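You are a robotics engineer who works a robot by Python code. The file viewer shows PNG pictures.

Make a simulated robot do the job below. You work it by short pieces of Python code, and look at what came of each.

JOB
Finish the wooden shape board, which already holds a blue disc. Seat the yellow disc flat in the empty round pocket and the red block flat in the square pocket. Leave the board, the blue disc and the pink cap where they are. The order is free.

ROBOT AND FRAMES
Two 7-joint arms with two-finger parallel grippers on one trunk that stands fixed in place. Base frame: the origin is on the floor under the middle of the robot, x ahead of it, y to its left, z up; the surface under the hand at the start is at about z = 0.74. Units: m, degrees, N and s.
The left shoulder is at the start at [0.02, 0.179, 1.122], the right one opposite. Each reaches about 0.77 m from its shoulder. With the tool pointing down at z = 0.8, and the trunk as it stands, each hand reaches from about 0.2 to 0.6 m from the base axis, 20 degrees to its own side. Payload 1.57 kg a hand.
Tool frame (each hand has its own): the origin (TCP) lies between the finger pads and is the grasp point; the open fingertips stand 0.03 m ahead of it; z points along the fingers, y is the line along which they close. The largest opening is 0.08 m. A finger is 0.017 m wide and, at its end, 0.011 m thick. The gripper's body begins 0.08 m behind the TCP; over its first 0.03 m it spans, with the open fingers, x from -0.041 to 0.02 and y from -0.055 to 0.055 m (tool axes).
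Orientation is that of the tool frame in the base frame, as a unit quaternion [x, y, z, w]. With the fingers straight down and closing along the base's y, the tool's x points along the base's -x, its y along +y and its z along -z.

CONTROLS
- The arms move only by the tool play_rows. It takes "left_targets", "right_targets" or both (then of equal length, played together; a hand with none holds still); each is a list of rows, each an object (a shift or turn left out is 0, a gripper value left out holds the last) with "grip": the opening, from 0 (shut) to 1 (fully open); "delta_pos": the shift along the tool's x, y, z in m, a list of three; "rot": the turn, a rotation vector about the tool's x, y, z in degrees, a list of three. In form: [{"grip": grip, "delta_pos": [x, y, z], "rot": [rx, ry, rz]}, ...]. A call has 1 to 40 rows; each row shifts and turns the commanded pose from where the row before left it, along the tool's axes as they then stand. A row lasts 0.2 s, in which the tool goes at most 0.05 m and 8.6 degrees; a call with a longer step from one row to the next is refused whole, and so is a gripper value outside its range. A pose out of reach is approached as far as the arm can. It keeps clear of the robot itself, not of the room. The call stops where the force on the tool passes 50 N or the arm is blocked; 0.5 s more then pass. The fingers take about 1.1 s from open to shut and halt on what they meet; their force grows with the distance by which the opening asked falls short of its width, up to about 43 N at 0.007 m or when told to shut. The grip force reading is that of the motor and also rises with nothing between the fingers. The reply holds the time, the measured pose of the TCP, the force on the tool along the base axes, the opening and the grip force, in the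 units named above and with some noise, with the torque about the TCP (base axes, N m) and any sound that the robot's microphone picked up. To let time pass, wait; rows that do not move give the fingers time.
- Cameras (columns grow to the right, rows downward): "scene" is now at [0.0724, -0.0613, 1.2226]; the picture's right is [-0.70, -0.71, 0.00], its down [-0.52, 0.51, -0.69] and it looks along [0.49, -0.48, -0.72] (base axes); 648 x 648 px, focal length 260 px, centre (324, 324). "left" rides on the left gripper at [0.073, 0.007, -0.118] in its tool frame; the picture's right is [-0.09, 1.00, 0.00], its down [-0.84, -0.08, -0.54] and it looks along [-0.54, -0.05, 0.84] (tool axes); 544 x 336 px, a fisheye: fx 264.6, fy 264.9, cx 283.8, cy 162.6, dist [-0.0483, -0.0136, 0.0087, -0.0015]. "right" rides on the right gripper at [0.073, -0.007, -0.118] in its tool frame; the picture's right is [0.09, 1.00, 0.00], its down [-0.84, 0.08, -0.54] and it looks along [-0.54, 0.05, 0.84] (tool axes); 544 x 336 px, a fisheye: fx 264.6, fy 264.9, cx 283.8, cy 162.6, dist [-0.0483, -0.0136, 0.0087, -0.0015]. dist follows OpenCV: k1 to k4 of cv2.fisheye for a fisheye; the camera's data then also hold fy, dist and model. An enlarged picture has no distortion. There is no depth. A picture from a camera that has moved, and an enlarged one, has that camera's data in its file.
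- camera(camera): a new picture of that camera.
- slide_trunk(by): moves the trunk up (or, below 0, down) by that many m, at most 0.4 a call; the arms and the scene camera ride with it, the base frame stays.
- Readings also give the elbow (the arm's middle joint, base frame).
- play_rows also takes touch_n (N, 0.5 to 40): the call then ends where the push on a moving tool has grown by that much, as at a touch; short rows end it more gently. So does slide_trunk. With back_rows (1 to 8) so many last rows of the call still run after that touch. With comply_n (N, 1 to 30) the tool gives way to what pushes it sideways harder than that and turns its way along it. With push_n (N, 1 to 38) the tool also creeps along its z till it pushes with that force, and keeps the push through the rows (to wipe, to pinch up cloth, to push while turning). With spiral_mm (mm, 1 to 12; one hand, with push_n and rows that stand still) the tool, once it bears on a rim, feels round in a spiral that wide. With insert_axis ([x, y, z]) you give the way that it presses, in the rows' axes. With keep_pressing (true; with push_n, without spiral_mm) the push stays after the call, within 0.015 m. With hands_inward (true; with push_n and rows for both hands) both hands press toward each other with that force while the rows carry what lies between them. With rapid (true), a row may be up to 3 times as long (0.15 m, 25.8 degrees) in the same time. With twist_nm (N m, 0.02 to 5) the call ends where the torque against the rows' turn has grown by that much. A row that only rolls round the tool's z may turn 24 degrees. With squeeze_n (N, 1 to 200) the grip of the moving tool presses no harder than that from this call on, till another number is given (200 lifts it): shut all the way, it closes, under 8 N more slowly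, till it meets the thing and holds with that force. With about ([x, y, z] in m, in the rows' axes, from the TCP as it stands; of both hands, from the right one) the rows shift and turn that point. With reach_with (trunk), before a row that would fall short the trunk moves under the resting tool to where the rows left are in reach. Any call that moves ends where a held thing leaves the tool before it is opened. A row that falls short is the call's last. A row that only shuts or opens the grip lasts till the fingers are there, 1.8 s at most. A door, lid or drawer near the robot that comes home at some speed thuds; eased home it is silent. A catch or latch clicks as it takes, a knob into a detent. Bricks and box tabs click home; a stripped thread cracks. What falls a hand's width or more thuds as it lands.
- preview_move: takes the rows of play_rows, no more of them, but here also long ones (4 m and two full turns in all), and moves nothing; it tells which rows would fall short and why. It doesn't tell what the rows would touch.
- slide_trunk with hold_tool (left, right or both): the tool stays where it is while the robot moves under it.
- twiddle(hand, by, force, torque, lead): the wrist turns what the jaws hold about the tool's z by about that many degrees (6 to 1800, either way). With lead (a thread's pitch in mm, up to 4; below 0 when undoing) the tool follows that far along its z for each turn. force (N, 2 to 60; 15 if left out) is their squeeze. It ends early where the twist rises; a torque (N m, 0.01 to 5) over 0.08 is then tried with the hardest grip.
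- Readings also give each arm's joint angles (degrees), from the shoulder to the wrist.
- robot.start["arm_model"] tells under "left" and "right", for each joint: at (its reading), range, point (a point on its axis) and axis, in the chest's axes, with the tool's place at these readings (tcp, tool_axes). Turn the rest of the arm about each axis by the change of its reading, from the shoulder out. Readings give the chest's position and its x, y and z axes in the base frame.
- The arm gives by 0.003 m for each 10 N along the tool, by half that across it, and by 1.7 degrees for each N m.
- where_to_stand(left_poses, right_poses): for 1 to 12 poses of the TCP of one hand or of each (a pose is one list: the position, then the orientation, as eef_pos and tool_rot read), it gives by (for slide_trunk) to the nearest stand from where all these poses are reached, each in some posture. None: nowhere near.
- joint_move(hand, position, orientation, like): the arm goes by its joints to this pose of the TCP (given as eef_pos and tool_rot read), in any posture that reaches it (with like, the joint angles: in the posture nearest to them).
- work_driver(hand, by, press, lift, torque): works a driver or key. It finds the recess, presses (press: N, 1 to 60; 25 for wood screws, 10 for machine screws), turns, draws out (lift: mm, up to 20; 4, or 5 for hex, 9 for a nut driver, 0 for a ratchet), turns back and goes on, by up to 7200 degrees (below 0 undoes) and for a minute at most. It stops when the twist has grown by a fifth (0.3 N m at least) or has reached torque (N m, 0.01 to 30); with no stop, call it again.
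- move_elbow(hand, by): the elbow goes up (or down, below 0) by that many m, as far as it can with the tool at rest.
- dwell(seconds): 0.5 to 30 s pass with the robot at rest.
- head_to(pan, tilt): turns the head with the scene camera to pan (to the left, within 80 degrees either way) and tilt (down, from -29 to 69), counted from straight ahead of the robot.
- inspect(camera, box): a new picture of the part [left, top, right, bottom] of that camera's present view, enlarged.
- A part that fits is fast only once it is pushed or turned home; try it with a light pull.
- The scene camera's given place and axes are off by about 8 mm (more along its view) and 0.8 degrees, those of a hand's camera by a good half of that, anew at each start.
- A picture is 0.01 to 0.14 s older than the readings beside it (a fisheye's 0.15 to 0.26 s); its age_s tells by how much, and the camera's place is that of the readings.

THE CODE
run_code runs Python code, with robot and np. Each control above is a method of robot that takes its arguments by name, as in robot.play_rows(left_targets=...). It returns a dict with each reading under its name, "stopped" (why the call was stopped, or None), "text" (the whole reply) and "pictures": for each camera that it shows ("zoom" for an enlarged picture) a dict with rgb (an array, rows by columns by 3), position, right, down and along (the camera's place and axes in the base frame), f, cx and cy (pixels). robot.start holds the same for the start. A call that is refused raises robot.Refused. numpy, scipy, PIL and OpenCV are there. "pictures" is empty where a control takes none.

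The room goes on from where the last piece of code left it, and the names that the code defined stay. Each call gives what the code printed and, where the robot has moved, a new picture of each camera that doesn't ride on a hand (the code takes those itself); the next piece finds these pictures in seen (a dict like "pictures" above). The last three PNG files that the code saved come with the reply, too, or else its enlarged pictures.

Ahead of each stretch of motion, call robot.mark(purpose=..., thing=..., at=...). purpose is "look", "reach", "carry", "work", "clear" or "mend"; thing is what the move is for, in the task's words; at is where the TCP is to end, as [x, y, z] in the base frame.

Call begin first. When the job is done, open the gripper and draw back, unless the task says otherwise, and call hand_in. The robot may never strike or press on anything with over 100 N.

Request:
begin()

```text
The code runs in /workdir/runs/start0.
time: 0.0
left_eef_pos: [0.3991, -0.0437, 1.0668]
left_tool_rot: [0.0, 1.0, 0.001, 0.0]
left_force: [0.7, 0.0, 0.2]
left_torque: [0.02, -0.03, -0.02]
left_grip_width: 0.08
left_gripper_force: 0.0
left_joint angles: [95.7, 6.0, -66.0, 79.8, 91.5, -115.2, 75.4]
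left_elbow: [0.3106, 0.1839, 1.1636]
right_eef_pos: [0.3452, -0.4627, 1.0258]
right_tool_rot: [-0.001, 1.0, -0.001, 0.0]
right_force: [-0.2, 0.1, 0.7]
right_torque: [-0.01, -0.03, 0.01]
right_grip_width: 0.0799
right_gripper_force: 0.1
right_joint angles: [78.9, 78.9, -53.8, 86.6, 86.0, -115.2, 6.1]
right_elbow: [0.0994, -0.459, 1.1242]
trunk travel left (down, up): [-0.175, 0.395]
chest position: [0.0003, -0.0003, 1.1228]
chest axes: [[1.0, 0.0002, 0.0], [-0.0002, 1.0, 0.0], [0.0, 0.0, 1.0]]
head pan, tilt: [-44.5, 46.3]
at 0 s; pictures: scene
```

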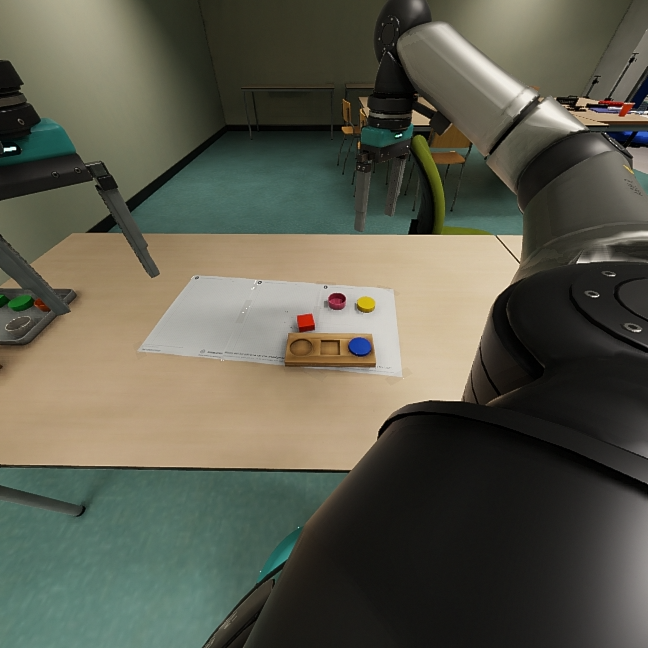

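```python
from PIL import Image
import cv2
print(robot.start.keys())
print({k:(v if k!='rgb' else None) for k,v in robot.start['pictures']['scene'].items()})
z=robot.inspect(camera='scene', box=[275,275,395,395])
print(z['text'])
zs=z['pictures']['zoom']
print({k:(v if k!='rgb' else v.shape) for k,v in zs.items()})
Image.fromarray(zs['rgb']).save('z0.png')
r=robot.camera(camera='right')
rp=r['pictures']['right']
print({k:(v if k!='rgb' else v.shape) for k,v in rp.items()})
Image.fromarray(rp['rgb']).save('r0.png')
l=robot.camera(camera='left')
lp=l['pictures']['left']
Image.fromarray(lp['rgb']).save('l0.png')
```

```text
dict_keys(['stopped', 'text', 'time', 'left_eef_pos', 'left_tool_rot', 'left_force', 'left_torque', 'left_grip_width', 'left_gripper_force', 'left_joint angles', 'left_elbow', 'right_eef_pos', 'right_tool_rot', 'right_force', 'right_torque', 'right_grip_width', 'right_gripper_force', 'right_joint angles', 'right_elbow', 'trunk travel left (down, up)', 'chest position', 'chest axes', 'head pan, tilt', 'pictures', 'arm_model'])
{'position': array([ 0.0724, -0.0613,  1.2226]), 'right': array([-0.7006, -0.7136,  0.    ]), 'down': array([-0.5161,  0.5067, -0.6906]), 'along': array([ 0.4928, -0.4838, -0.7233]), 'f': 260.4, 'cx': 324.0, 'cy': 324.0, 'age_s': 0.039, 'rgb': None}
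5.40 times; it has an f, cx and cy of its own
{'position': array([ 0.0724, -0.0613,  1.2226]), 'right': array([-0.7006, -0.7136,  0.    ]), 'down': array([-0.5161,  0.5067, -0.6906]), 'along': array([ 0.4928, -0.4838, -0.7233]), 'f': 1406.2, 'cx': 264.6, 'cy': 264.6, 'age_s': 0.039, 'rgb': (648, 648, 3)}
{'position': array([ 0.2745, -0.4708,  1.1424]), 'right': array([-9.270e-02,  9.958e-01,  1.000e-04]), 'down': array([0.8372, 0.0778, 0.5413]), 'along': array([ 0.539 ,  0.0503, -0.8408]), 'f': 264.6, 'cx': 283.8, 'cy': 162.6, 'fy': 264.9, 'dist': array([-0.0483, -0.0136,  0.0087, -0.0015]), 'model': 'fisheye', 'age_s': 0.189, 'rgb': (336, 544, 3)}
at 0 s; pictures: z0.png, r0.png, l0.png
```

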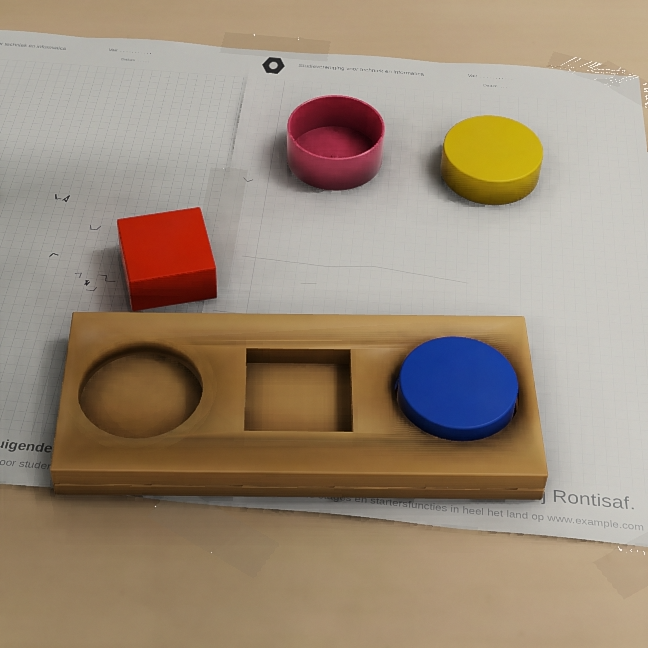

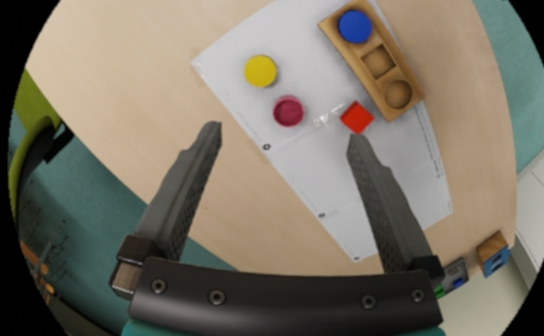

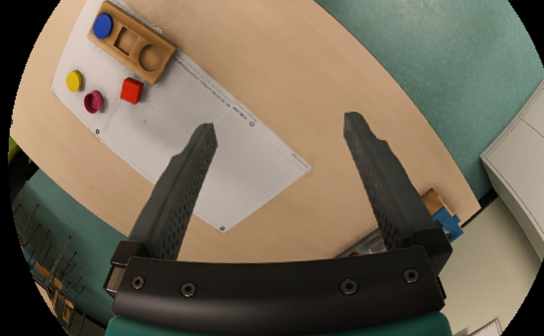

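```python
zr=robot.inspect(camera='right', box=[235,0,435,150])['pictures']['zoom']
print({k:(v if k!='rgb' else v.shape) for k,v in zr.items()})
Image.fromarray(zr['rgb']).save('zr0.png')
zl=robot.inspect(camera='left', box=[55,0,185,130])['pictures']['zoom']
print({k:(v if k!='rgb' else v.shape) for k,v in zl.items()})
Image.fromarray(zl['rgb']).save('zl0.png')
```

```text
{'position': array([ 0.2745, -0.4708,  1.1424]), 'right': array([-9.270e-02,  9.958e-01,  1.000e-04]), 'down': array([0.8372, 0.0778, 0.5413]), 'along': array([ 0.539 ,  0.0503, -0.8408]), 'f': 524.3, 'cx': 115.8, 'cy': 514.4, 'age_s': 0.189, 'rgb': (544, 544, 3)}
{'position': array([ 0.3257, -0.0358,  1.1855]), 'right': array([ 9.060e-02,  9.959e-01, -5.000e-04]), 'down': array([ 0.8374, -0.0759,  0.5413]), 'along': array([ 0.539 , -0.0494, -0.8409]), 'f': 270.1, 'cx': 579.2, 'cy': 579.2, 'age_s': 0.217, 'rgb': (544, 544, 3)}
at 0 s; pictures: zr0.png, zl0.png
```

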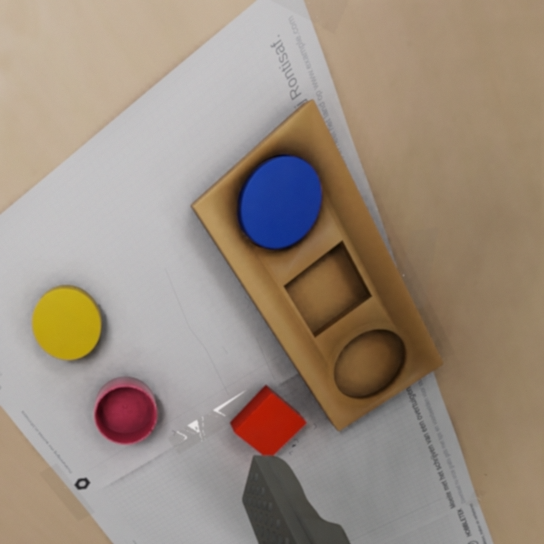

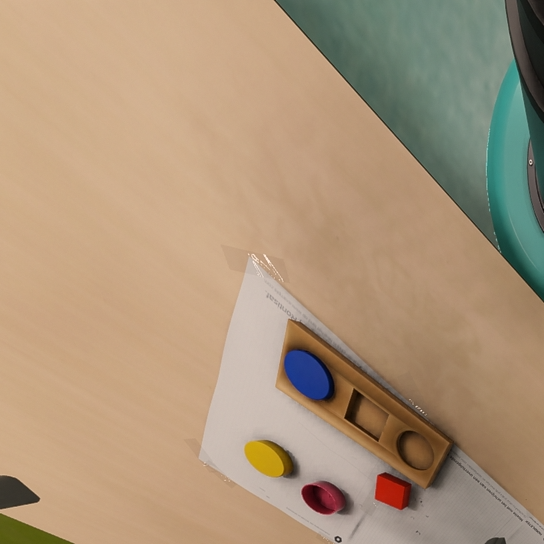

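```python
def ray(p,u,v):
    if p.get('model')=='fisheye':
        K=np.array([[p['f'],0,p['cx']],[0,p['fy'],p['cy']],[0,0,1.]])
        x,y=cv2.fisheye.undistortPoints(np.array([[[u,v]]],float),K,np.array(p['dist'],float))[0,0]
    else:
        x=(u-p['cx'])/p['f']; y=(v-p['cy'])/p['f']
    d=p['right']*x+p['down']*y+p['along']
    return np.array(p['position'],float),d/np.linalg.norm(d)
def onz(p,u,v,z):
    o,d=ray(p,u,v); return o+d*(z-o[2])/d[2]
def tri(*obs):
    A=np.zeros((3,3));b=np.zeros(3);rs=[]
    for p,u,v in obs:
        o,d=ray(p,u,v);M=np.eye(3)-np.outer(d,d);A+=M;b+=M@o;rs.append((o,M))
    X=np.linalg.solve(A,b)
    return X,[round(float(np.linalg.norm(M@(X-o))),4) for o,M in rs]
def proj(p,X):
    d=np.asarray(X,float)-p['position']
    c=np.stack([d@p['right'],d@p['down'],d@p['along']],-1)
    if p.get('model')=='fisheye':
        K=np.array([[p['f'],0,p['cx']],[0,p['fy'],p['cy']],[0,0,1.]])
        return cv2.fisheye.distortPoints((c[...,:2]/c[...,2:]).reshape(1,-1,2),K,np.array(p['dist'],float)).reshape(c.shape[:-1]+(2,))
    return np.stack([p['cx']+p['f']*c[...,0]/c[...,2],p['cy']+p['f']*c[...,1]/c[...,2]],-1)
np.set_printoptions(precision=4,suppress=True)
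pts={'bTL':((73,312),(340,431),(428,487)),'bTR':((525,316),(192,206),(276,385)),'bBR':((547,476),(311,99),(289,320)),'bBL':((53,471),(441,364),(451,442)),
'sTL':((246,348),(313,337),(378,439)),'sTR':((351,349),(285,286),(345,416)),'sBR':((353,431),(342,241),(353,390)),'sBL':((245,430),(371,296),(388,414)),
'round':((141,390),(370,363),(415,449)),'yel':((492,152),(67,323),(265,458)),'blue':((459,380),(280,201),(307,375)),'pink':((336,127),(126,415),(322,497))}
for k,(a,b,c) in pts.items():
    print(k,tri((zs,*a),(zr,*b)),tri((zs,*a),(zr,*b),(zl,*c)))
zr2=robot.inspect(camera='right', box=[325,65,425,145])['pictures']['zoom']
Image.fromarray(zr2['rgb']).save('zr1.png')
zs2=robot.inspect(camera='scene', box=[280,305,350,375])['pictures']['zoom']
Image.fromarray(zs2['rgb']).save('zs1.png')
```

```text
bTL (array([ 0.4202, -0.2852,  0.7699]), [0.0014, 0.0014]) (array([ 0.4169, -0.2816,  0.7664]), [0.0054, 0.0061, 0.0105])
bTR (array([ 0.2834, -0.4235,  0.7679]), [0.002, 0.002]) (array([ 0.2783, -0.4204,  0.7675]), [0.0039, 0.0072, 0.0102])
bBR (array([ 0.2257, -0.3649,  0.7656]), [0.0018, 0.0018]) (array([ 0.2215, -0.3624,  0.7662]), [0.0031, 0.0061, 0.0083])
bBL (array([ 0.3638, -0.2281,  0.7662]), [0.002, 0.002]) (array([ 0.3599, -0.2246,  0.7644]), [0.0045, 0.0062, 0.0094])
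sTL (array([ 0.3542, -0.3255,  0.7677]), [0.0011, 0.0011]) (array([ 0.3488, -0.3225,  0.7674]), [0.0043, 0.007, 0.0107])
sTR (array([ 0.3224, -0.355 ,  0.7701]), [0.0022, 0.0022]) (array([ 0.3178, -0.3519,  0.7689]), [0.0041, 0.007, 0.01])
sBR (array([ 0.2934, -0.3254,  0.7681]), [0.0021, 0.0021]) (array([ 0.2897, -0.3233,  0.7684]), [0.0023, 0.0057, 0.007])
sBL (array([ 0.3239, -0.2951,  0.7678]), [0.0017, 0.0017]) (array([ 0.3197, -0.2927,  0.7678]), [0.003, 0.006, 0.0083])
round (array([ 0.3685, -0.2792,  0.7672]), [0.001, 0.001]) (array([ 0.3641, -0.2765,  0.7665]), [0.0038, 0.0058, 0.0091])
yel (array([ 0.3606, -0.4969,  0.7674]), [0.0014, 0.0014]) (array([ 0.3557, -0.4942,  0.7681]), [0.0027, 0.0062, 0.0086])
blue (array([ 0.2765, -0.3716,  0.7746]), [0.0011, 0.0011]) (array([ 0.2722, -0.3688,  0.7741]), [0.0039, 0.0057, 0.0089])
pink (array([ 0.4204, -0.4499,  0.7752]), [0.0014, 0.0014]) (array([ 0.4164, -0.4472,  0.7719]), [0.0049, 0.0067, 0.011])
at 0 s; pictures: zr1.png, zs1.png
```

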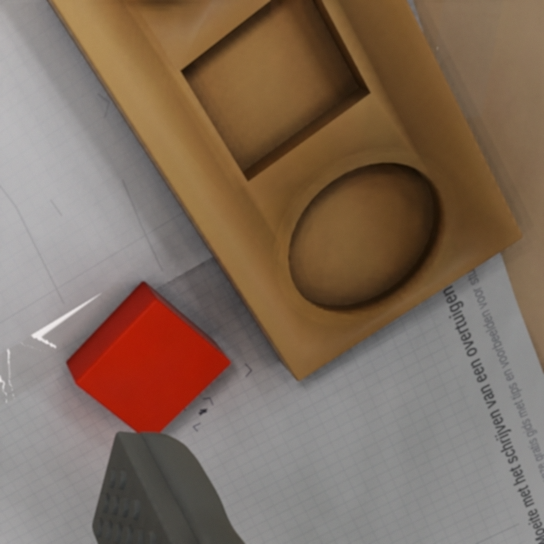

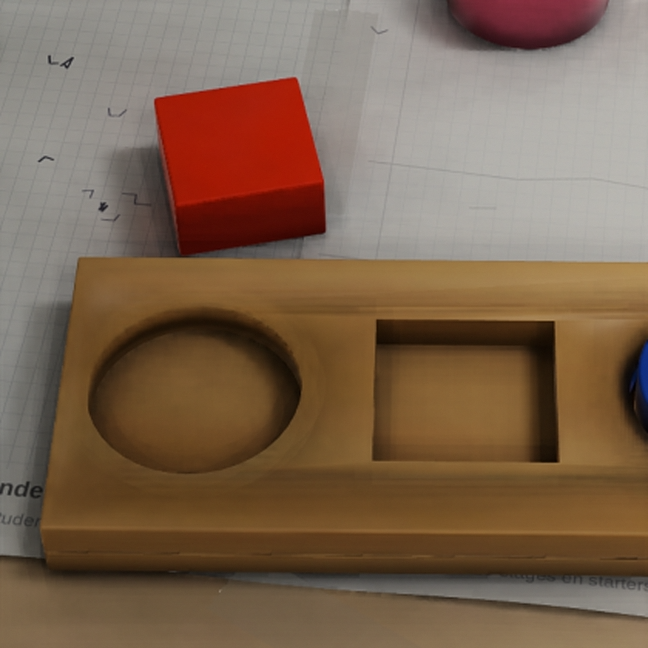

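```python
Z=0.767
def height(p,top,bot,Z):
    X=onz(p,*top,Z)
    hs=np.linspace(0,0.05,501); e=[np.linalg.norm(proj(p,X-[0,0,h])-bot) for h in hs]
    return hs[np.argmin(e)],min(e)
print('board h',height(zs2,(41,529),(48,570),Z), height(zs,(547,476),(544,499),Z))
print('pocket depth',height(zs2,(555,321),(554,346),Z),height(zs2,(376,320),(376,346),Z))
print('red h',height(zs2,(324,180),(326,233),0.772),height(zs2,(175,204),(181,254),0.772))
print('yellow h',height(zs,(492,183),(490,204),0.767))
print('blue h',height(zs,(459,426),(458,440),0.775))
sq=np.array([onz(zs2,*q,Z) for q in [(376,320),(555,321),(559,462),(373,461)]])
print(sq,np.linalg.norm(sq-np.roll(sq,1,0),axis=1),[np.degrees(np.arctan2(*(sq[i]-sq[i-1])[1::-1])) for i in range(4)])
for zz in (0.770,0.773):
  rd=np.array([onz(zs2,*q,zz) for q in [(155,99),(297,77),(324,180),(175,204)]])
  print(rd,rd.mean(0),np.linalg.norm(rd-np.roll(rd,1,0),axis=1),[np.degrees(np.arctan2(*(rd[i]-rd[i-1])[1::-1])) for i in range(4)])
print('round',np.linalg.norm(onz(zs2,88,395,Z)-onz(zs2,302,388,Z)))
print('yellow',np.linalg.norm(onz(zs,443,149,Z)-onz(zs,543,152,Z)))
print('blue',np.linalg.norm(onz(zs,400,380,.775)-onz(zs,519,384,.775)))
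print(tri((zs2,155,99),(zr2,150,441)),tri((zs2,297,77),(zr2,75,385)),tri((zs2,324,180),(zr2,157,302)),tri((zs2,175,204),(zr2,231,364)))
bd=np.array([onz(zs,*pts[k][0],Z) for k in ['bTL','bTR','bBR','bBL']])
print(bd,np.linalg.norm(bd-np.roll(bd,1,0),axis=1),[np.degrees(np.arctan2(*(bd[i]-bd[i-1])[1::-1])) for i in range(4)])
print(robot.start['arm_model']['right'])
```

```text
board h (np.float64(0.016300000000000002), np.float64(0.6619293166577686)) (np.float64(0.015300000000000001), np.float64(2.6764011692199365))
pocket depth (np.float64(0.009600000000000001), np.float64(0.7457012079513733)) (np.float64(0.01), np.float64(0.34094836475269286))
red h (np.float64(0.020300000000000002), np.float64(0.1346434954873492)) (np.float64(0.019200000000000002), np.float64(0.935229330732189))
yellow h (np.float64(0.013600000000000001), np.float64(1.3516236927292158))
blue h (np.float64(0.0091), np.float64(1.3051222196674837))
[[ 0.3531 -0.326   0.767 ]
 [ 0.3219 -0.3574  0.767 ]
 [ 0.2916 -0.3264  0.767 ]
 [ 0.3224 -0.2955  0.767 ]] [0.0433 0.0442 0.0433 0.0437] [np.float64(-44.89105638365752), np.float64(-134.89194443787784), np.float64(134.34636447013267), np.float64(45.14402431247022)]
[[ 0.4484 -0.3358  0.77  ]
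 [ 0.428  -0.3687  0.77  ]
 [ 0.3948 -0.3476  0.77  ]
 [ 0.4154 -0.3145  0.77  ]] [ 0.4217 -0.3416  0.77  ] [0.0392 0.0387 0.0393 0.039 ] [np.float64(-32.84103998907239), np.float64(-121.81925460208654), np.float64(147.59368479709352), np.float64(58.12649992857309)]
[[ 0.4459 -0.334   0.773 ]
 [ 0.4256 -0.3666  0.773 ]
 [ 0.3927 -0.3457  0.773 ]
 [ 0.4132 -0.3128  0.773 ]] [ 0.4194 -0.3398  0.773 ] [0.039  0.0384 0.039  0.0387] [np.float64(-32.841039989072364), np.float64(-121.81925460208649), np.float64(147.5936847970934), np.float64(58.12649992857309)]
round 0.051432885533651926
yellow 0.048361625899299175
blue 0.04834934069187149
(array([ 0.448 , -0.3343,  0.7725]), [0.0013, 0.0013]) (array([ 0.428 , -0.3668,  0.7727]), [0.0018, 0.0018]) (array([ 0.395 , -0.3456,  0.7729]), [0.002, 0.002]) (array([ 0.4156, -0.3132,  0.7721]), [0.0015, 0.0015])
[[ 0.4208 -0.2868  0.767 ]
 [ 0.2819 -0.4249  0.767 ]
 [ 0.2236 -0.3648  0.767 ]
 [ 0.361  -0.2282  0.767 ]] [0.0837 0.1959 0.0838 0.1938] [np.float64(-44.46200581313846), np.float64(-135.1517058790928), np.float64(134.09744037282067), np.float64(44.8243759595316)]
{'at': [78.91, 78.88, -53.78, 86.58, 86.0, -115.17, 6.07], 'range': [[-66.0, 170.0], [-23.0, 147.0], [-147.0, 147.0], [2.0, 144.0], [-164.0, 164.0], [-115.0, 115.0], [-172.0, 172.0]], 'point': [[0.02, -0.1132, 0.0], [0.02, -0.1792, 0.0], [0.0365, -0.2649, -0.0032], [0.1003, -0.4606, 0.0013], [0.1816, -0.4802, 0.0361], [0.3461, -0.4625, 0.1137], [0.3461, -0.4626, 0.0587]], 'axis': [[0.0, -1.0, 0.0], [-0.1923, 0.0, -0.9813], [0.1892, -0.9812, -0.0371], [-0.4138, -0.1139, 0.9032], [0.9002, 0.0968, 0.4246], [0.1066, -0.9943, 0.0007], [-0.0006, -0.0007, -1.0]], 'slides': [False, False, False, False, False, False, False], 'tcp': [0.346, -0.4627, -0.0963], 'tool_axes': [[-1.0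, -0.0009, 0.0006], [-0.0009, 1.0, -0.0007], [-0.0006, -0.0007, -1.0]]}
at 0 s; pictures: none, as the robot has not moved
```

```python
from scipy.spatial.transform import Rotation as Rot
zs3=robot.inspect(camera='scene', box=[335,290,390,365])['pictures']['zoom']
Image.fromarray(zs3['rgb']).save('zs3.png')
print(zs3['f'],zs3['rgb'].shape)
S=robot.start
def pose(r): return np.array(r['right_eef_pos']),Rot.from_quat(r['right_tool_rot'])
P,R=pose(S)
zf=robot.inspect(camera='right', box=[185,95,385,215])['pictures']['zoom']
im=zf['rgb'].copy()
for sy in (-1,1):
  for sx in (-1,1):
    for t in (0,0.011):
      u=proj(zf,P+R.apply([sx*0.0085,sy*(0.04+t),0.03])); print(sx,sy,t,u)
      cv2.circle(im,tuple(int(round(a)) for a in u),2,(0,255,0),-1)
Image.fromarray(im).resize((im.shape[1]*2,im.shape[0]*2),Image.BICUBIC).save('zf.png')
```

```text
2250.0 (648, 648, 3)
-1 -1 0 [110.7412 231.4049]
-1 -1 0.011 [ 66.0142 227.8635]
1 -1 0 [108.0049 167.1438]
1 -1 0.011 [ 60.6165 163.1597]
-1 1 0 [427.0807 256.4519]
-1 1 0.011 [469.3848 259.8015]
1 1 0 [442.6221 195.2761]
1 1 0.011 [487.2982 199.0321]
at 0 s; pictures: zs3.png, zf.png
```

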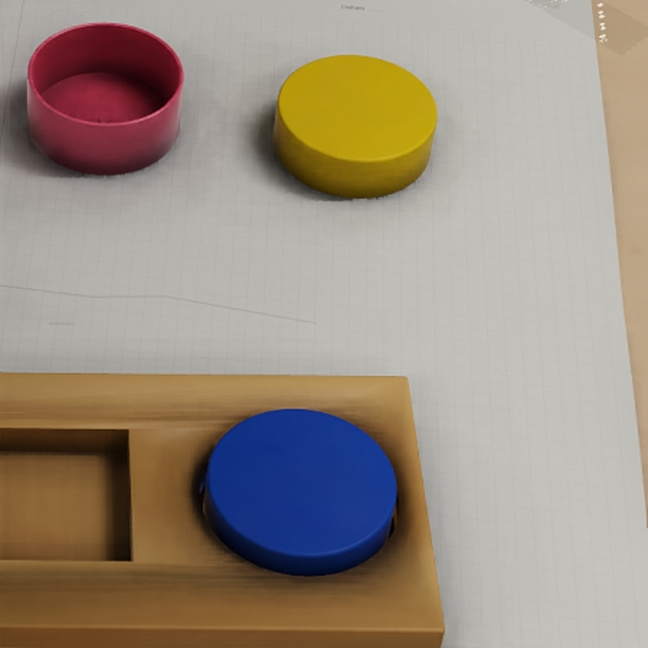

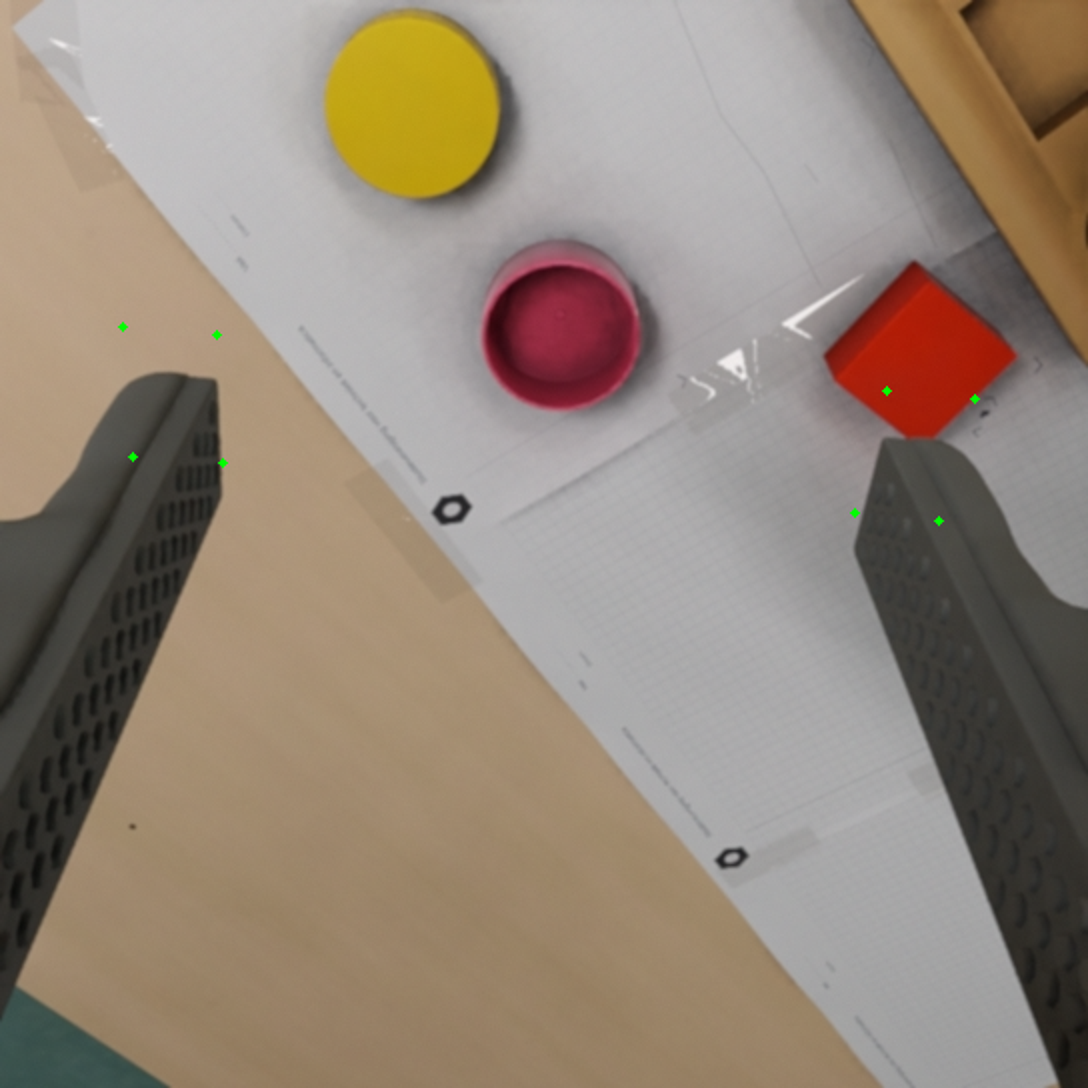

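```python
print('yellow h',height(zs3,(357,161),(354,198),0.767))
def Rdown(yaw): return Rot.from_euler('z',yaw,degrees=True)*Rot.from_quat([0,1,0,0])
cur={'P':P.copy(),'R':R}
def rows_from(path,P0,R0):
    rows=[]
    for p,r,g in path:
        row={'delta_pos':[float(a) for a in R0.inv().apply(p-P0)],'rot':[float(a) for a in (R0.inv()*r).as_rotvec(degrees=True)]}
        if g is not None: row['grip']=float(g)
        rows.append(row);P0,R0=p,r
    return rows
def ease(n):
    t=np.arange(1,n+1)/n
    return 0.5*t+0.5*(3*t*t-2*t**3) if n>2 else t
def line(P0,R0,P1,R1,n,g=None):
    rv=(R1*R0.inv()).as_rotvec()
    return [(P0+(np.array(P1)-P0)*s,Rot.from_rotvec(rv*s)*R0,g) for s in ease(n)]
def show(r):
    p,q=pose(r)
    print('t',r['time'],'pos',p,'rotvec err',(q*Rdown(0).inv()).as_rotvec(degrees=True),'F',r['right_force'],'T',r['right_torque'],'w',r['right_grip_width'],'gf',r['right_gripper_force'],'stopped',r['stopped'],'J',r['right_joint angles'])
log=[]
def play(path,**kw):
    r=robot.play_rows(right_targets=rows_from(path,cur['P'],cur['R']),**kw)
    if r['stopped']: cur['P'],cur['R']=pose(r)
    else: cur['P'],cur['R']=path[-1][0].copy(),path[-1][1]
    show(r);log.append(r);return r
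tgt=np.array([0.360,-0.497,0.85])
path=line(cur['P'],cur['R'],tgt,Rdown(0),7,g=0.875)
print(robot.preview_move(right_targets=rows_from(path,cur['P'],cur['R']))['text'])
robot.mark(purpose='reach',thing='yellow disc',at=[0.360,-0.497,0.787])
r1=play(path)
import time; time.sleep(0.3)
c1=robot.camera(camera='right'); print(c1['text'])
rp1=c1['pictures']['right']
Image.fromarray(rp1['rgb']).resize((1088,672),Image.BICUBIC).save('r1.png')
```

```text
yellow h (np.float64(0.015000000000000001), np.float64(2.9175329868051776))
every row is in reach
t 1.9 pos [ 0.3589 -0.4949  0.8491] rotvec err [-0.1146  0.1146  0.1146] F [-0.6, -0.4, -0.6] T [-0.01, 0.0, 0.01] w 0.07 gf 0.1 stopped None J [57.2, 79.1, -62.5, 79.1, 85.1, -84.2, -1.3]
taken
at 2 s; pictures: scene, r1.png
```

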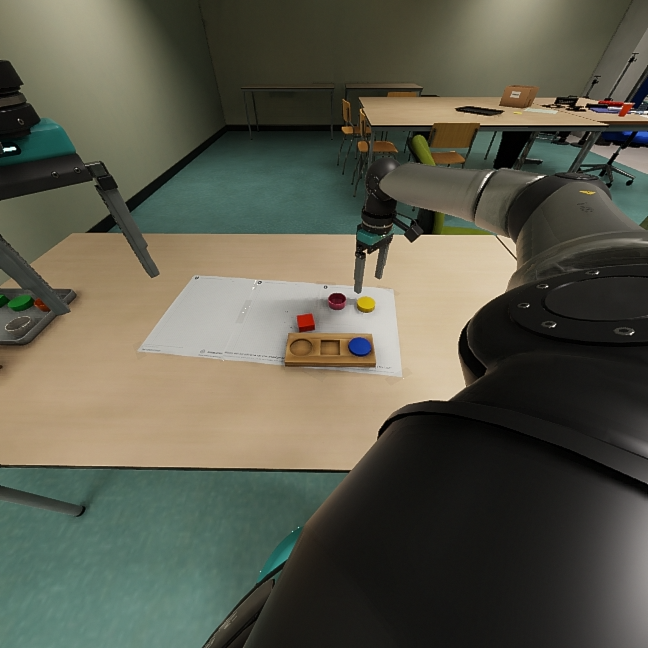

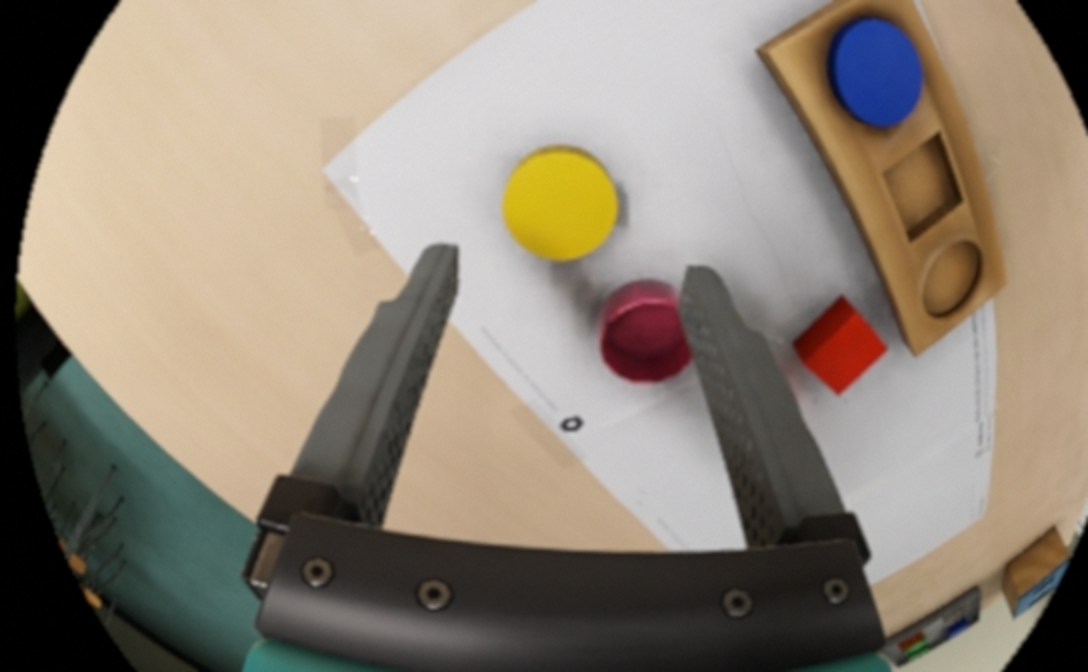

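```python
print(c1.keys())
for i in range(4):
    c=robot.camera(camera='right')['pictures']['right'];print(c['position'],c['along'],c['right'])
za=robot.inspect(camera='right', box=[370,0,510,140])['pictures']['zoom']
zb=robot.inspect(camera='right', box=[385,85,505,205])['pictures']['zoom']
zc=robot.inspect(camera='right', box=[205,55,375,225])['pictures']['zoom']
for n,z in (('za',za),('zb',zb),('zc',zc)):
    print(z['f'],z['cx'],z['cy'],z['rgb'].shape)
    Image.fromarray(z['rgb']).resize((1088,1088),Image.BICUBIC).save(n+'.png')
```

```text
dict_keys(['stopped', 'text', 'taken', 'pictures'])
[ 0.287  -0.5008  0.9664] [ 0.5405  0.0499 -0.8399] [-0.0931  0.9956 -0.0008]
[ 0.287  -0.5008  0.9664] [ 0.5405  0.0499 -0.8399] [-0.0931  0.9956 -0.0008]
[ 0.287  -0.5008  0.9664] [ 0.5405  0.0499 -0.8399] [-0.0931  0.9956 -0.0008]
[ 0.287  -0.5008  0.9664] [ 0.5405  0.0499 -0.8399] [-0.0931  0.9956 -0.0008]
264.7 -23.8 567.5 (544, 544, 3)
633.8 -257.7 338.8 (544, 544, 3)
755.5 250.0 349.4 (544, 544, 3)
at 2 s; pictures: za.png, zb.png, zc.png
```

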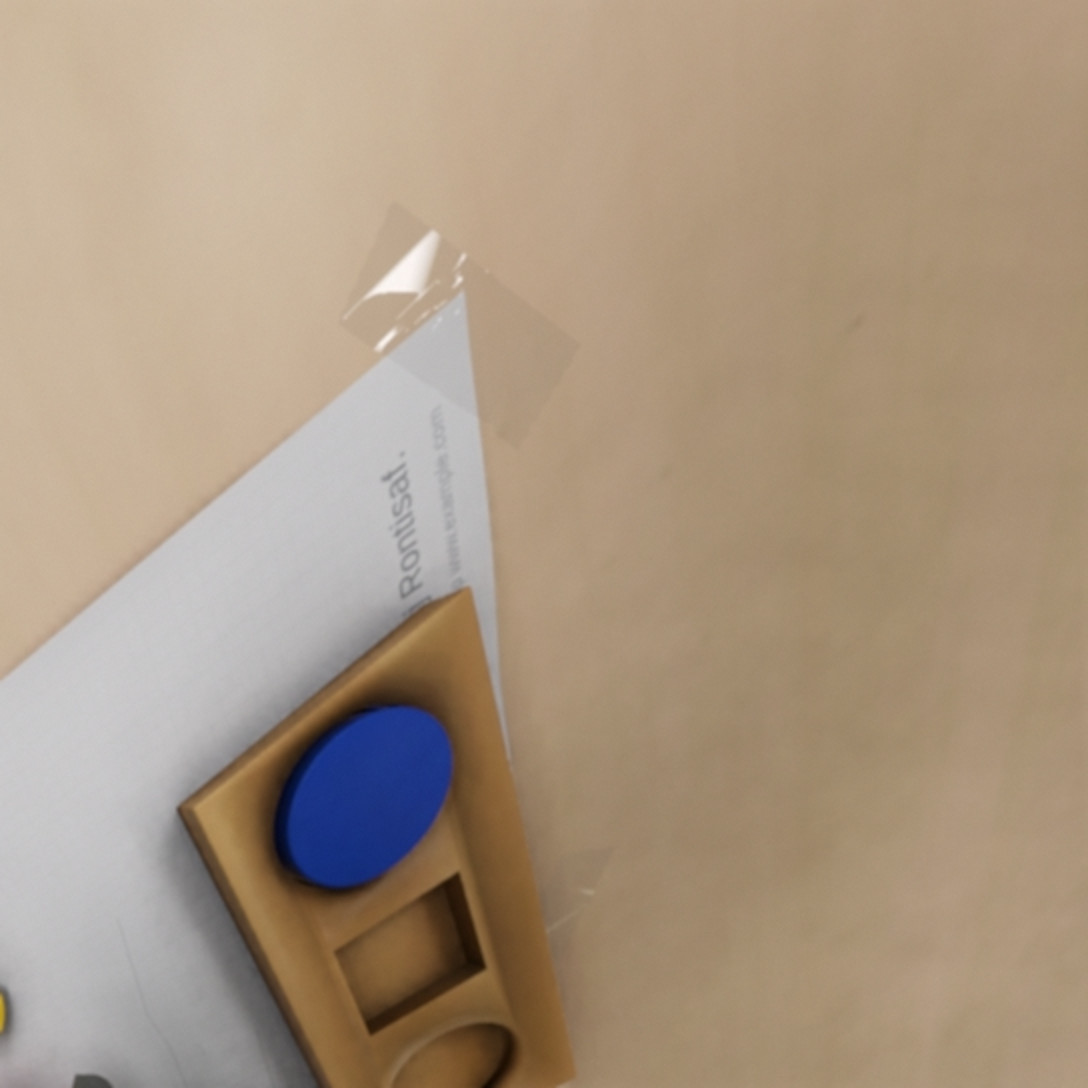

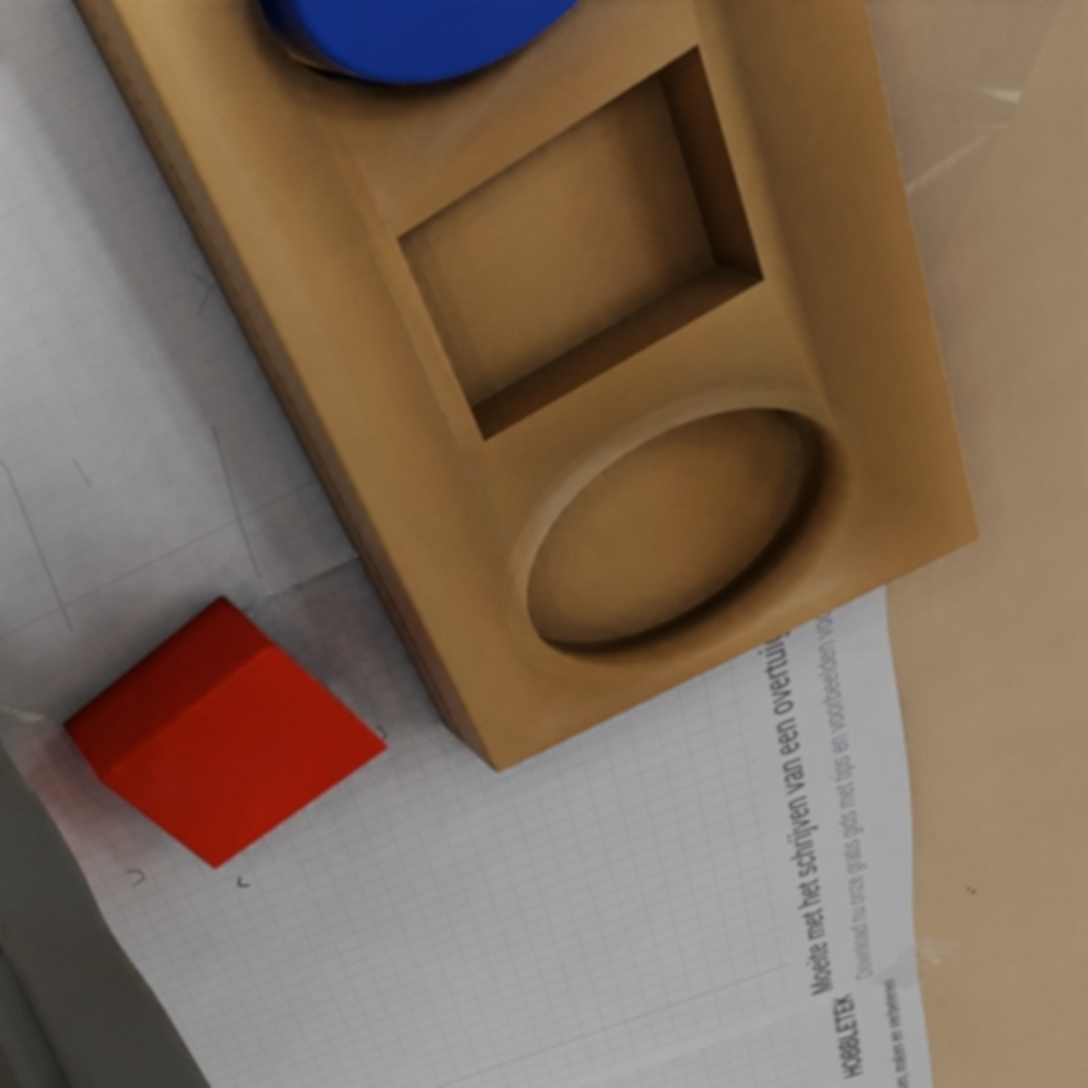

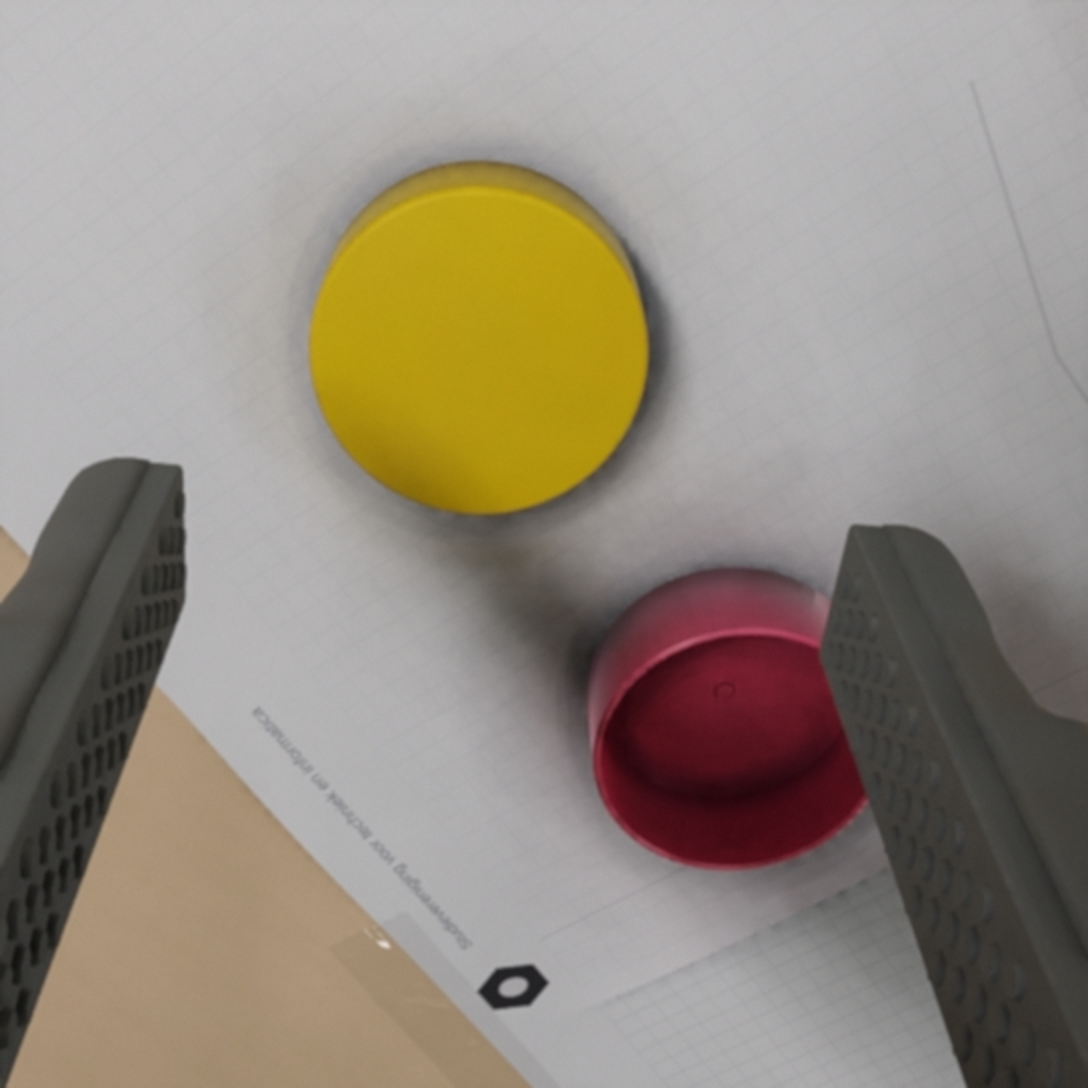

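```python
zs4=robot.inspect(camera='scene', box=[340,255,400,315])['pictures']['zoom']
print(zs4['position'],zs4['f'])
Image.fromarray(zs4['rgb']).resize((1296,1296),Image.BICUBIC).save('zs4.png')
P1,R1=pose(r1)
for sy in (-1,1):
  for sx in (-1,1):
      print(sx,sy,2*proj(zs4,P1+R1.apply([sx*0.0075,sy*0.035,0.03])))
```

```text
[ 0.0724 -0.0613  1.2226] 2812.5
-1 -1 [742.0457 552.6487]
1 -1 [844.6124 608.1338]
-1 1 [355.2132 820.7134]
1 1 [458.7601 882.403 ]
at 2 s; pictures: zs4.png
```

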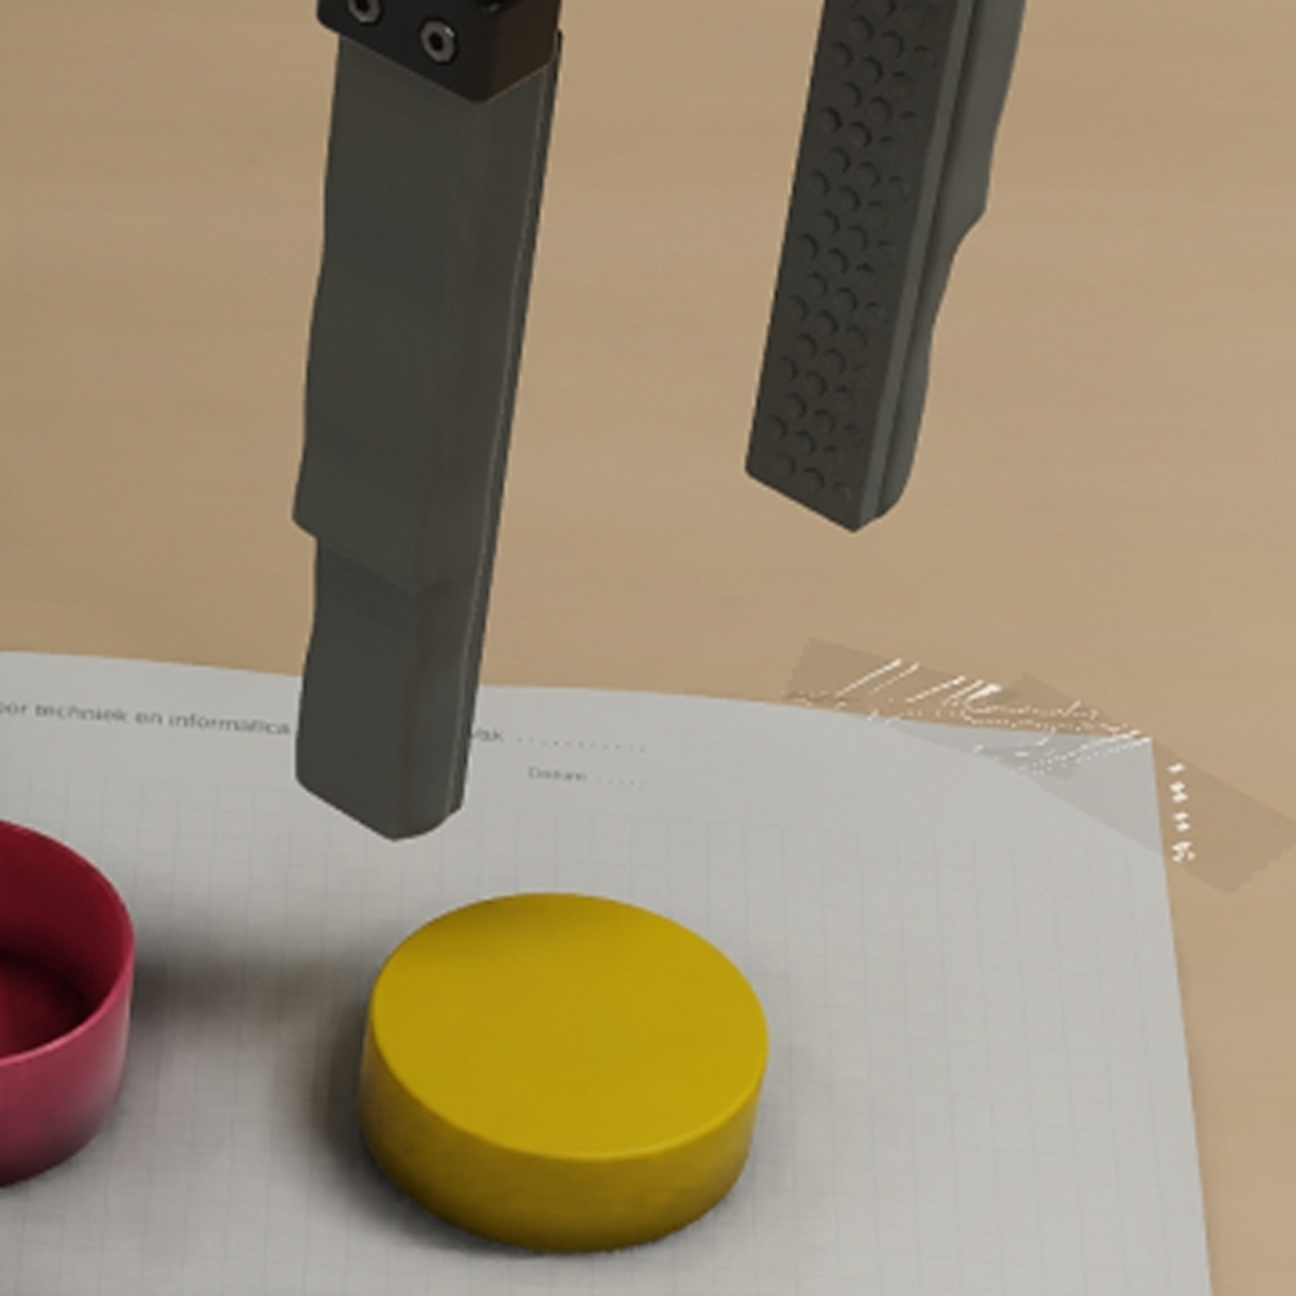

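```python
from scipy.optimize import least_squares
# views: name -> dict(kind, P, R, w)
views={'v0':dict(P=pose(S)[0],R=pose(S)[1],w=0.0799),'v1':dict(P=P1,R=R1,w=0.070)}
def camR(p): return np.stack([p['right'],p['down'],p['along']],1)
M0=R1.inv().as_matrix()@camR(rp1); print(M0, pose(S)[1].inv().as_matrix()@camR(rp))
U,_,Vt=np.linalg.svd((M0+pose(S)[1].inv().as_matrix()@camR(rp))/2); M0=U@Vt
m0=np.array([0.073,-0.007,-0.118])
obs=[]
def add(view,pic,sc,**d):
    for k,(u,v) in d.items():
        obs.append((view,k,np.array([(u/sc-pic['cx'])/pic['f'],(v/sc-pic['cy'])/pic['f']]),max(1.0/pic['f'],0.0006)))
add('S',zs,1,hex=(273,65),bTL=(73,312),bBL=(53,471),bTR=(525,316),bBR=(547,476))
add('S',zs2,1,bTL=(79,258),bBL=(41,529),sTL=(376,320),sTR=(555,321),sBR=(559,462),sBL=(373,461),r0=(155,99),r1=(297,77),r2=(324,180),r3=(175,204),r2b=(326,233),r3b=(181,254))
add('S',zs3,1,bTR=(406,377),bBR=(444,630))
add('S',zs4,2,yel=(570,1026),f_v1_mm=(745,470),f_v1_pm=(854,532),f_v1_pp=(461,808),pc=(1151,739))
add('v0',zr,1,bTR=(192,206),bBR=(311,99),sBR=(342,241))
add('v0',zr2,1,bTL=(301,381),bBL=(522,238),sTL=(248,181),sTR=(181,71),sBL=(370,93),r1=(76,385),r3=(231,364),r1b=(67,364),r2b=(143,281))
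add('v0',zf,2,hex=(451,509),yel=(412,109),pc=(12,27),f_v0_pm=(216,379),f_v0_mm=(222,495),f_v0_pp=(884,438),f_v0_mp=(855,548))
add('v1',za,2,bTR=(193,812),bBR=(470,588))
add('v1',zb,2,bTL=(500,771),bBL=(979,538),sTL=(484,440),sTR=(397,239),sBR=(698,45),sBL=(764,279),r0=(216,868),r1=(104,781),r2=(274,644),r3=(387,746),r1b=(64,724),r2b=(223,596))
add('v1',zc,2,hex=(513,987),yel=(479,350),f_v1_pm=(181,466),f_v1_mm=(186,595),f_v1_pp=(851,525),f_v1_mp=(821,652))
init=dict(hex=(0.47,-0.46),pc=(0.35,-0.58),yel=(0.36,-0.497),bTL=(0.42,-0.285),bTR=(0.283,-0.423),bBR=(0.226,-0.365),bBL=(0.364,-0.228),sTL=(0.354,-0.325),sTR=(0.322,-0.355),sBR=(0.293,-0.325),sBL=(0.324,-0.295),r0=(0.448,-0.334),r1=(0.428,-0.367),r2=(0.395,-0.346),r3=(0.416,-0.313))
zgrp=lambda k:'zt' if k in('hex','pc') or k in('r1b','r2b','r3b','r0b') else 'zy' if k=='yel' else 'zr' if k[0]=='r' else 'zb'
def solve(verbose=True):
    par={k:np.array(v,float) for k,v in init.items()}
    par.update(zt=np.array([0.75]),zy=np.array([0.765]),zr=np.array([0.77]),zb=np.array([0.766]),a=np.array([0.0075]),ft=np.array([0.03]),gap=np.array([0.]),S=np.zeros(6),H=np.zeros(6))
    for v in views: par[v]=np.zeros(6)
    keys=list(par);sz=np.cumsum([0]+[len(par[k]) for k in keys])
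    un=lambda x:{k:x[sz[i]:sz[i+1]] for i,k in enumerate(keys)}
    def tool(q,v): return views[v]['P']+q[v][:3],Rot.from_rotvec(q[v][3:])*views[v]['R']
    def cam(q,v):
        if v=='S': return zs['position']+q['S'][:3],Rot.from_rotvec(q['S'][3:]).as_matrix()@camR(zs)
        p,r=tool(q,v); return p+r.apply(m0+q['H'][:3]),r.as_matrix()@Rot.from_rotvec(q['H'][3:]).as_matrix()@M0
    def pt(q,k):
        if k[:2]=='f_':
            _,v,s=k.split('_');p,r=tool(q,v)
            return p+r.apply([(1 if s[0]=='p' else -1)*q['a'][0],(1 if s[1]=='p' else -1)*(views[v]['w']/2+q['gap'][0]),q['ft'][0]])
        return np.r_[q[k[:2] if k[0]=='r' and k[-1]=='b' else k],q[zgrp(k)]]
    def res(x):
        q=un(x);C={v:cam(q,v) for v in ['S']+list(views)};o=[]
        for v,k,uv,s in obs:
            c=C[v][1].T@(pt(q,k)-C[v][0]);o+=list((c[:2]/c[2]-uv)/s)
        o+=list(q['S'][:3]/0.006)+list(q['S'][3:]/0.009)+list(q['H'][:3]/0.0035)+list(q['H'][3:]/0.005)
        for v in views: o+=list(q[v][:3]/0.0007)+list(q[v][3:]/0.0015)
        o+=[(q['ft'][0]-0.03)/0.0007,q['gap'][0]/0.0005]
        return np.array(o)
    s=least_squares(res,np.concatenate([par[k] for k in keys]),loss='soft_l1',x_scale=0.001)
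    q=un(s.x);sd=un(np.sqrt(np.diag(np.linalg.pinv(s.jac.T@s.jac))))
    if verbose:
        for k in keys: print(k,q[k],sd[k])
        r=res(s.x)[:2*len(obs)].reshape(-1,2);print('rms',r.std(),[(o[0],o[1],e.round(1)) for o,e in zip(obs,r) if np.abs(e).max()>1.8])
    return q,cam
q,camf=solve()
```

```text
[[ 0.0911 -0.8353 -0.5423]
 [ 0.9958  0.0758  0.0505]
 [-0.001  -0.5445  0.8387]] [[ 0.0907 -0.8374 -0.5391]
 [ 0.996   0.075   0.0509]
 [-0.0021 -0.5415  0.8407]]
hex [ 0.495  -0.4806] [0.0015 0.0009]
pc [ 0.3504 -0.6147] [0.001  0.0013]
yel [ 0.3584 -0.4995] [0.0009 0.0007]
bTL [ 0.4185 -0.2815] [0.0011 0.0016]
bTR [ 0.2786 -0.4228] [0.001  0.0009]
bBR [ 0.2194 -0.3631] [0.0013 0.0012]
bBL [ 0.3594 -0.2225] [0.0011 0.002 ]
sTL [ 0.3502 -0.322 ] [0.0009 0.0013]
sTR [ 0.3188 -0.3536] [0.0009 0.0011]
sBR [ 0.2879 -0.3227] [0.001  0.0013]
sBL [ 0.3193 -0.2912] [0.001  0.0015]
r0 [ 0.4468 -0.3313] [0.0012 0.0014]
r1 [ 0.4266 -0.3641] [0.0011 0.0011]
r2 [ 0.3922 -0.3431] [0.001  0.0012]
r3 [ 0.4133 -0.31  ] [0.0011 0.0014]
zt [0.741] [0.0017]
zy [0.7562] [0.0018]
zr [0.7608] [0.0016]
zb [0.7578] [0.0016]
a [0.0079] [0.0001]
ft [0.03] [0.0007]
gap [0.0008] [0.0003]
S [-0.004   0.0051  0.0027  0.0057  0.0092  0.003 ] [0.0028 0.0034 0.0033 0.003  0.0036 0.0029]
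H [ 0.0027 -0.0014  0.0006  0.0037  0.0063 -0.0033] [0.0008 0.0006 0.0013 0.0028 0.0031 0.0025]
v0 [-0.0003 -0.0002 -0.0007 -0.0006  0.0008 -0.0006] [0.0007 0.0006 0.0011 0.0015 0.0016 0.0014]
v1 [ 0.0003  0.0001  0.0006  0.0007 -0.0004  0.0004] [0.0007 0.0006 0.001  0.0015 0.0015 0.0013]
rms 0.6051439392351471 [('S', 'r1', array([-1.8, -0.1])), ('v1', 'bTR', array([ 0.2, -1.9]))]
at 2 s; pictures: none, as the robot has not moved
```

```python
cur['P'],cur['R']=P1+q['v1'][:3],Rdown(0)
tgt=np.array([0.3584,-0.4995,0.779])
r2=play(line(cur['P'],cur['R'],tgt,Rdown(0),5,g=0.8))
time.sleep(0.3)
zd=robot.inspect(camera='right', box=[205,70,375,240])['pictures']['zoom']
print(zd['position'],zd['f'])
Image.fromarray(zd['rgb']).resize((1088,1088),Image.BICUBIC).save('zd.png')
zs5=robot.inspect(camera='scene', box=[340,270,400,330])['pictures']['zoom']
Image.fromarray(zs5['rgb']).resize((1296,1296),Image.BICUBIC).save('zs5.png')
```

```text
t 3.4 pos [ 0.3584 -0.5005  0.7793] rotvec err [-0.1146  0.1146  0.1146] F [-0.2, 0.2, 0.4] T [-0.02, -0.01, 0.04] w 0.0643 gf 0.0 stopped None J [50.0, 74.8, -64.9, 72.0, 84.7, -74.1, -4.4]
[ 0.2865 -0.5064  0.897 ] 770.7
at 3 s; pictures: scene, zd.png, zs5.png
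```

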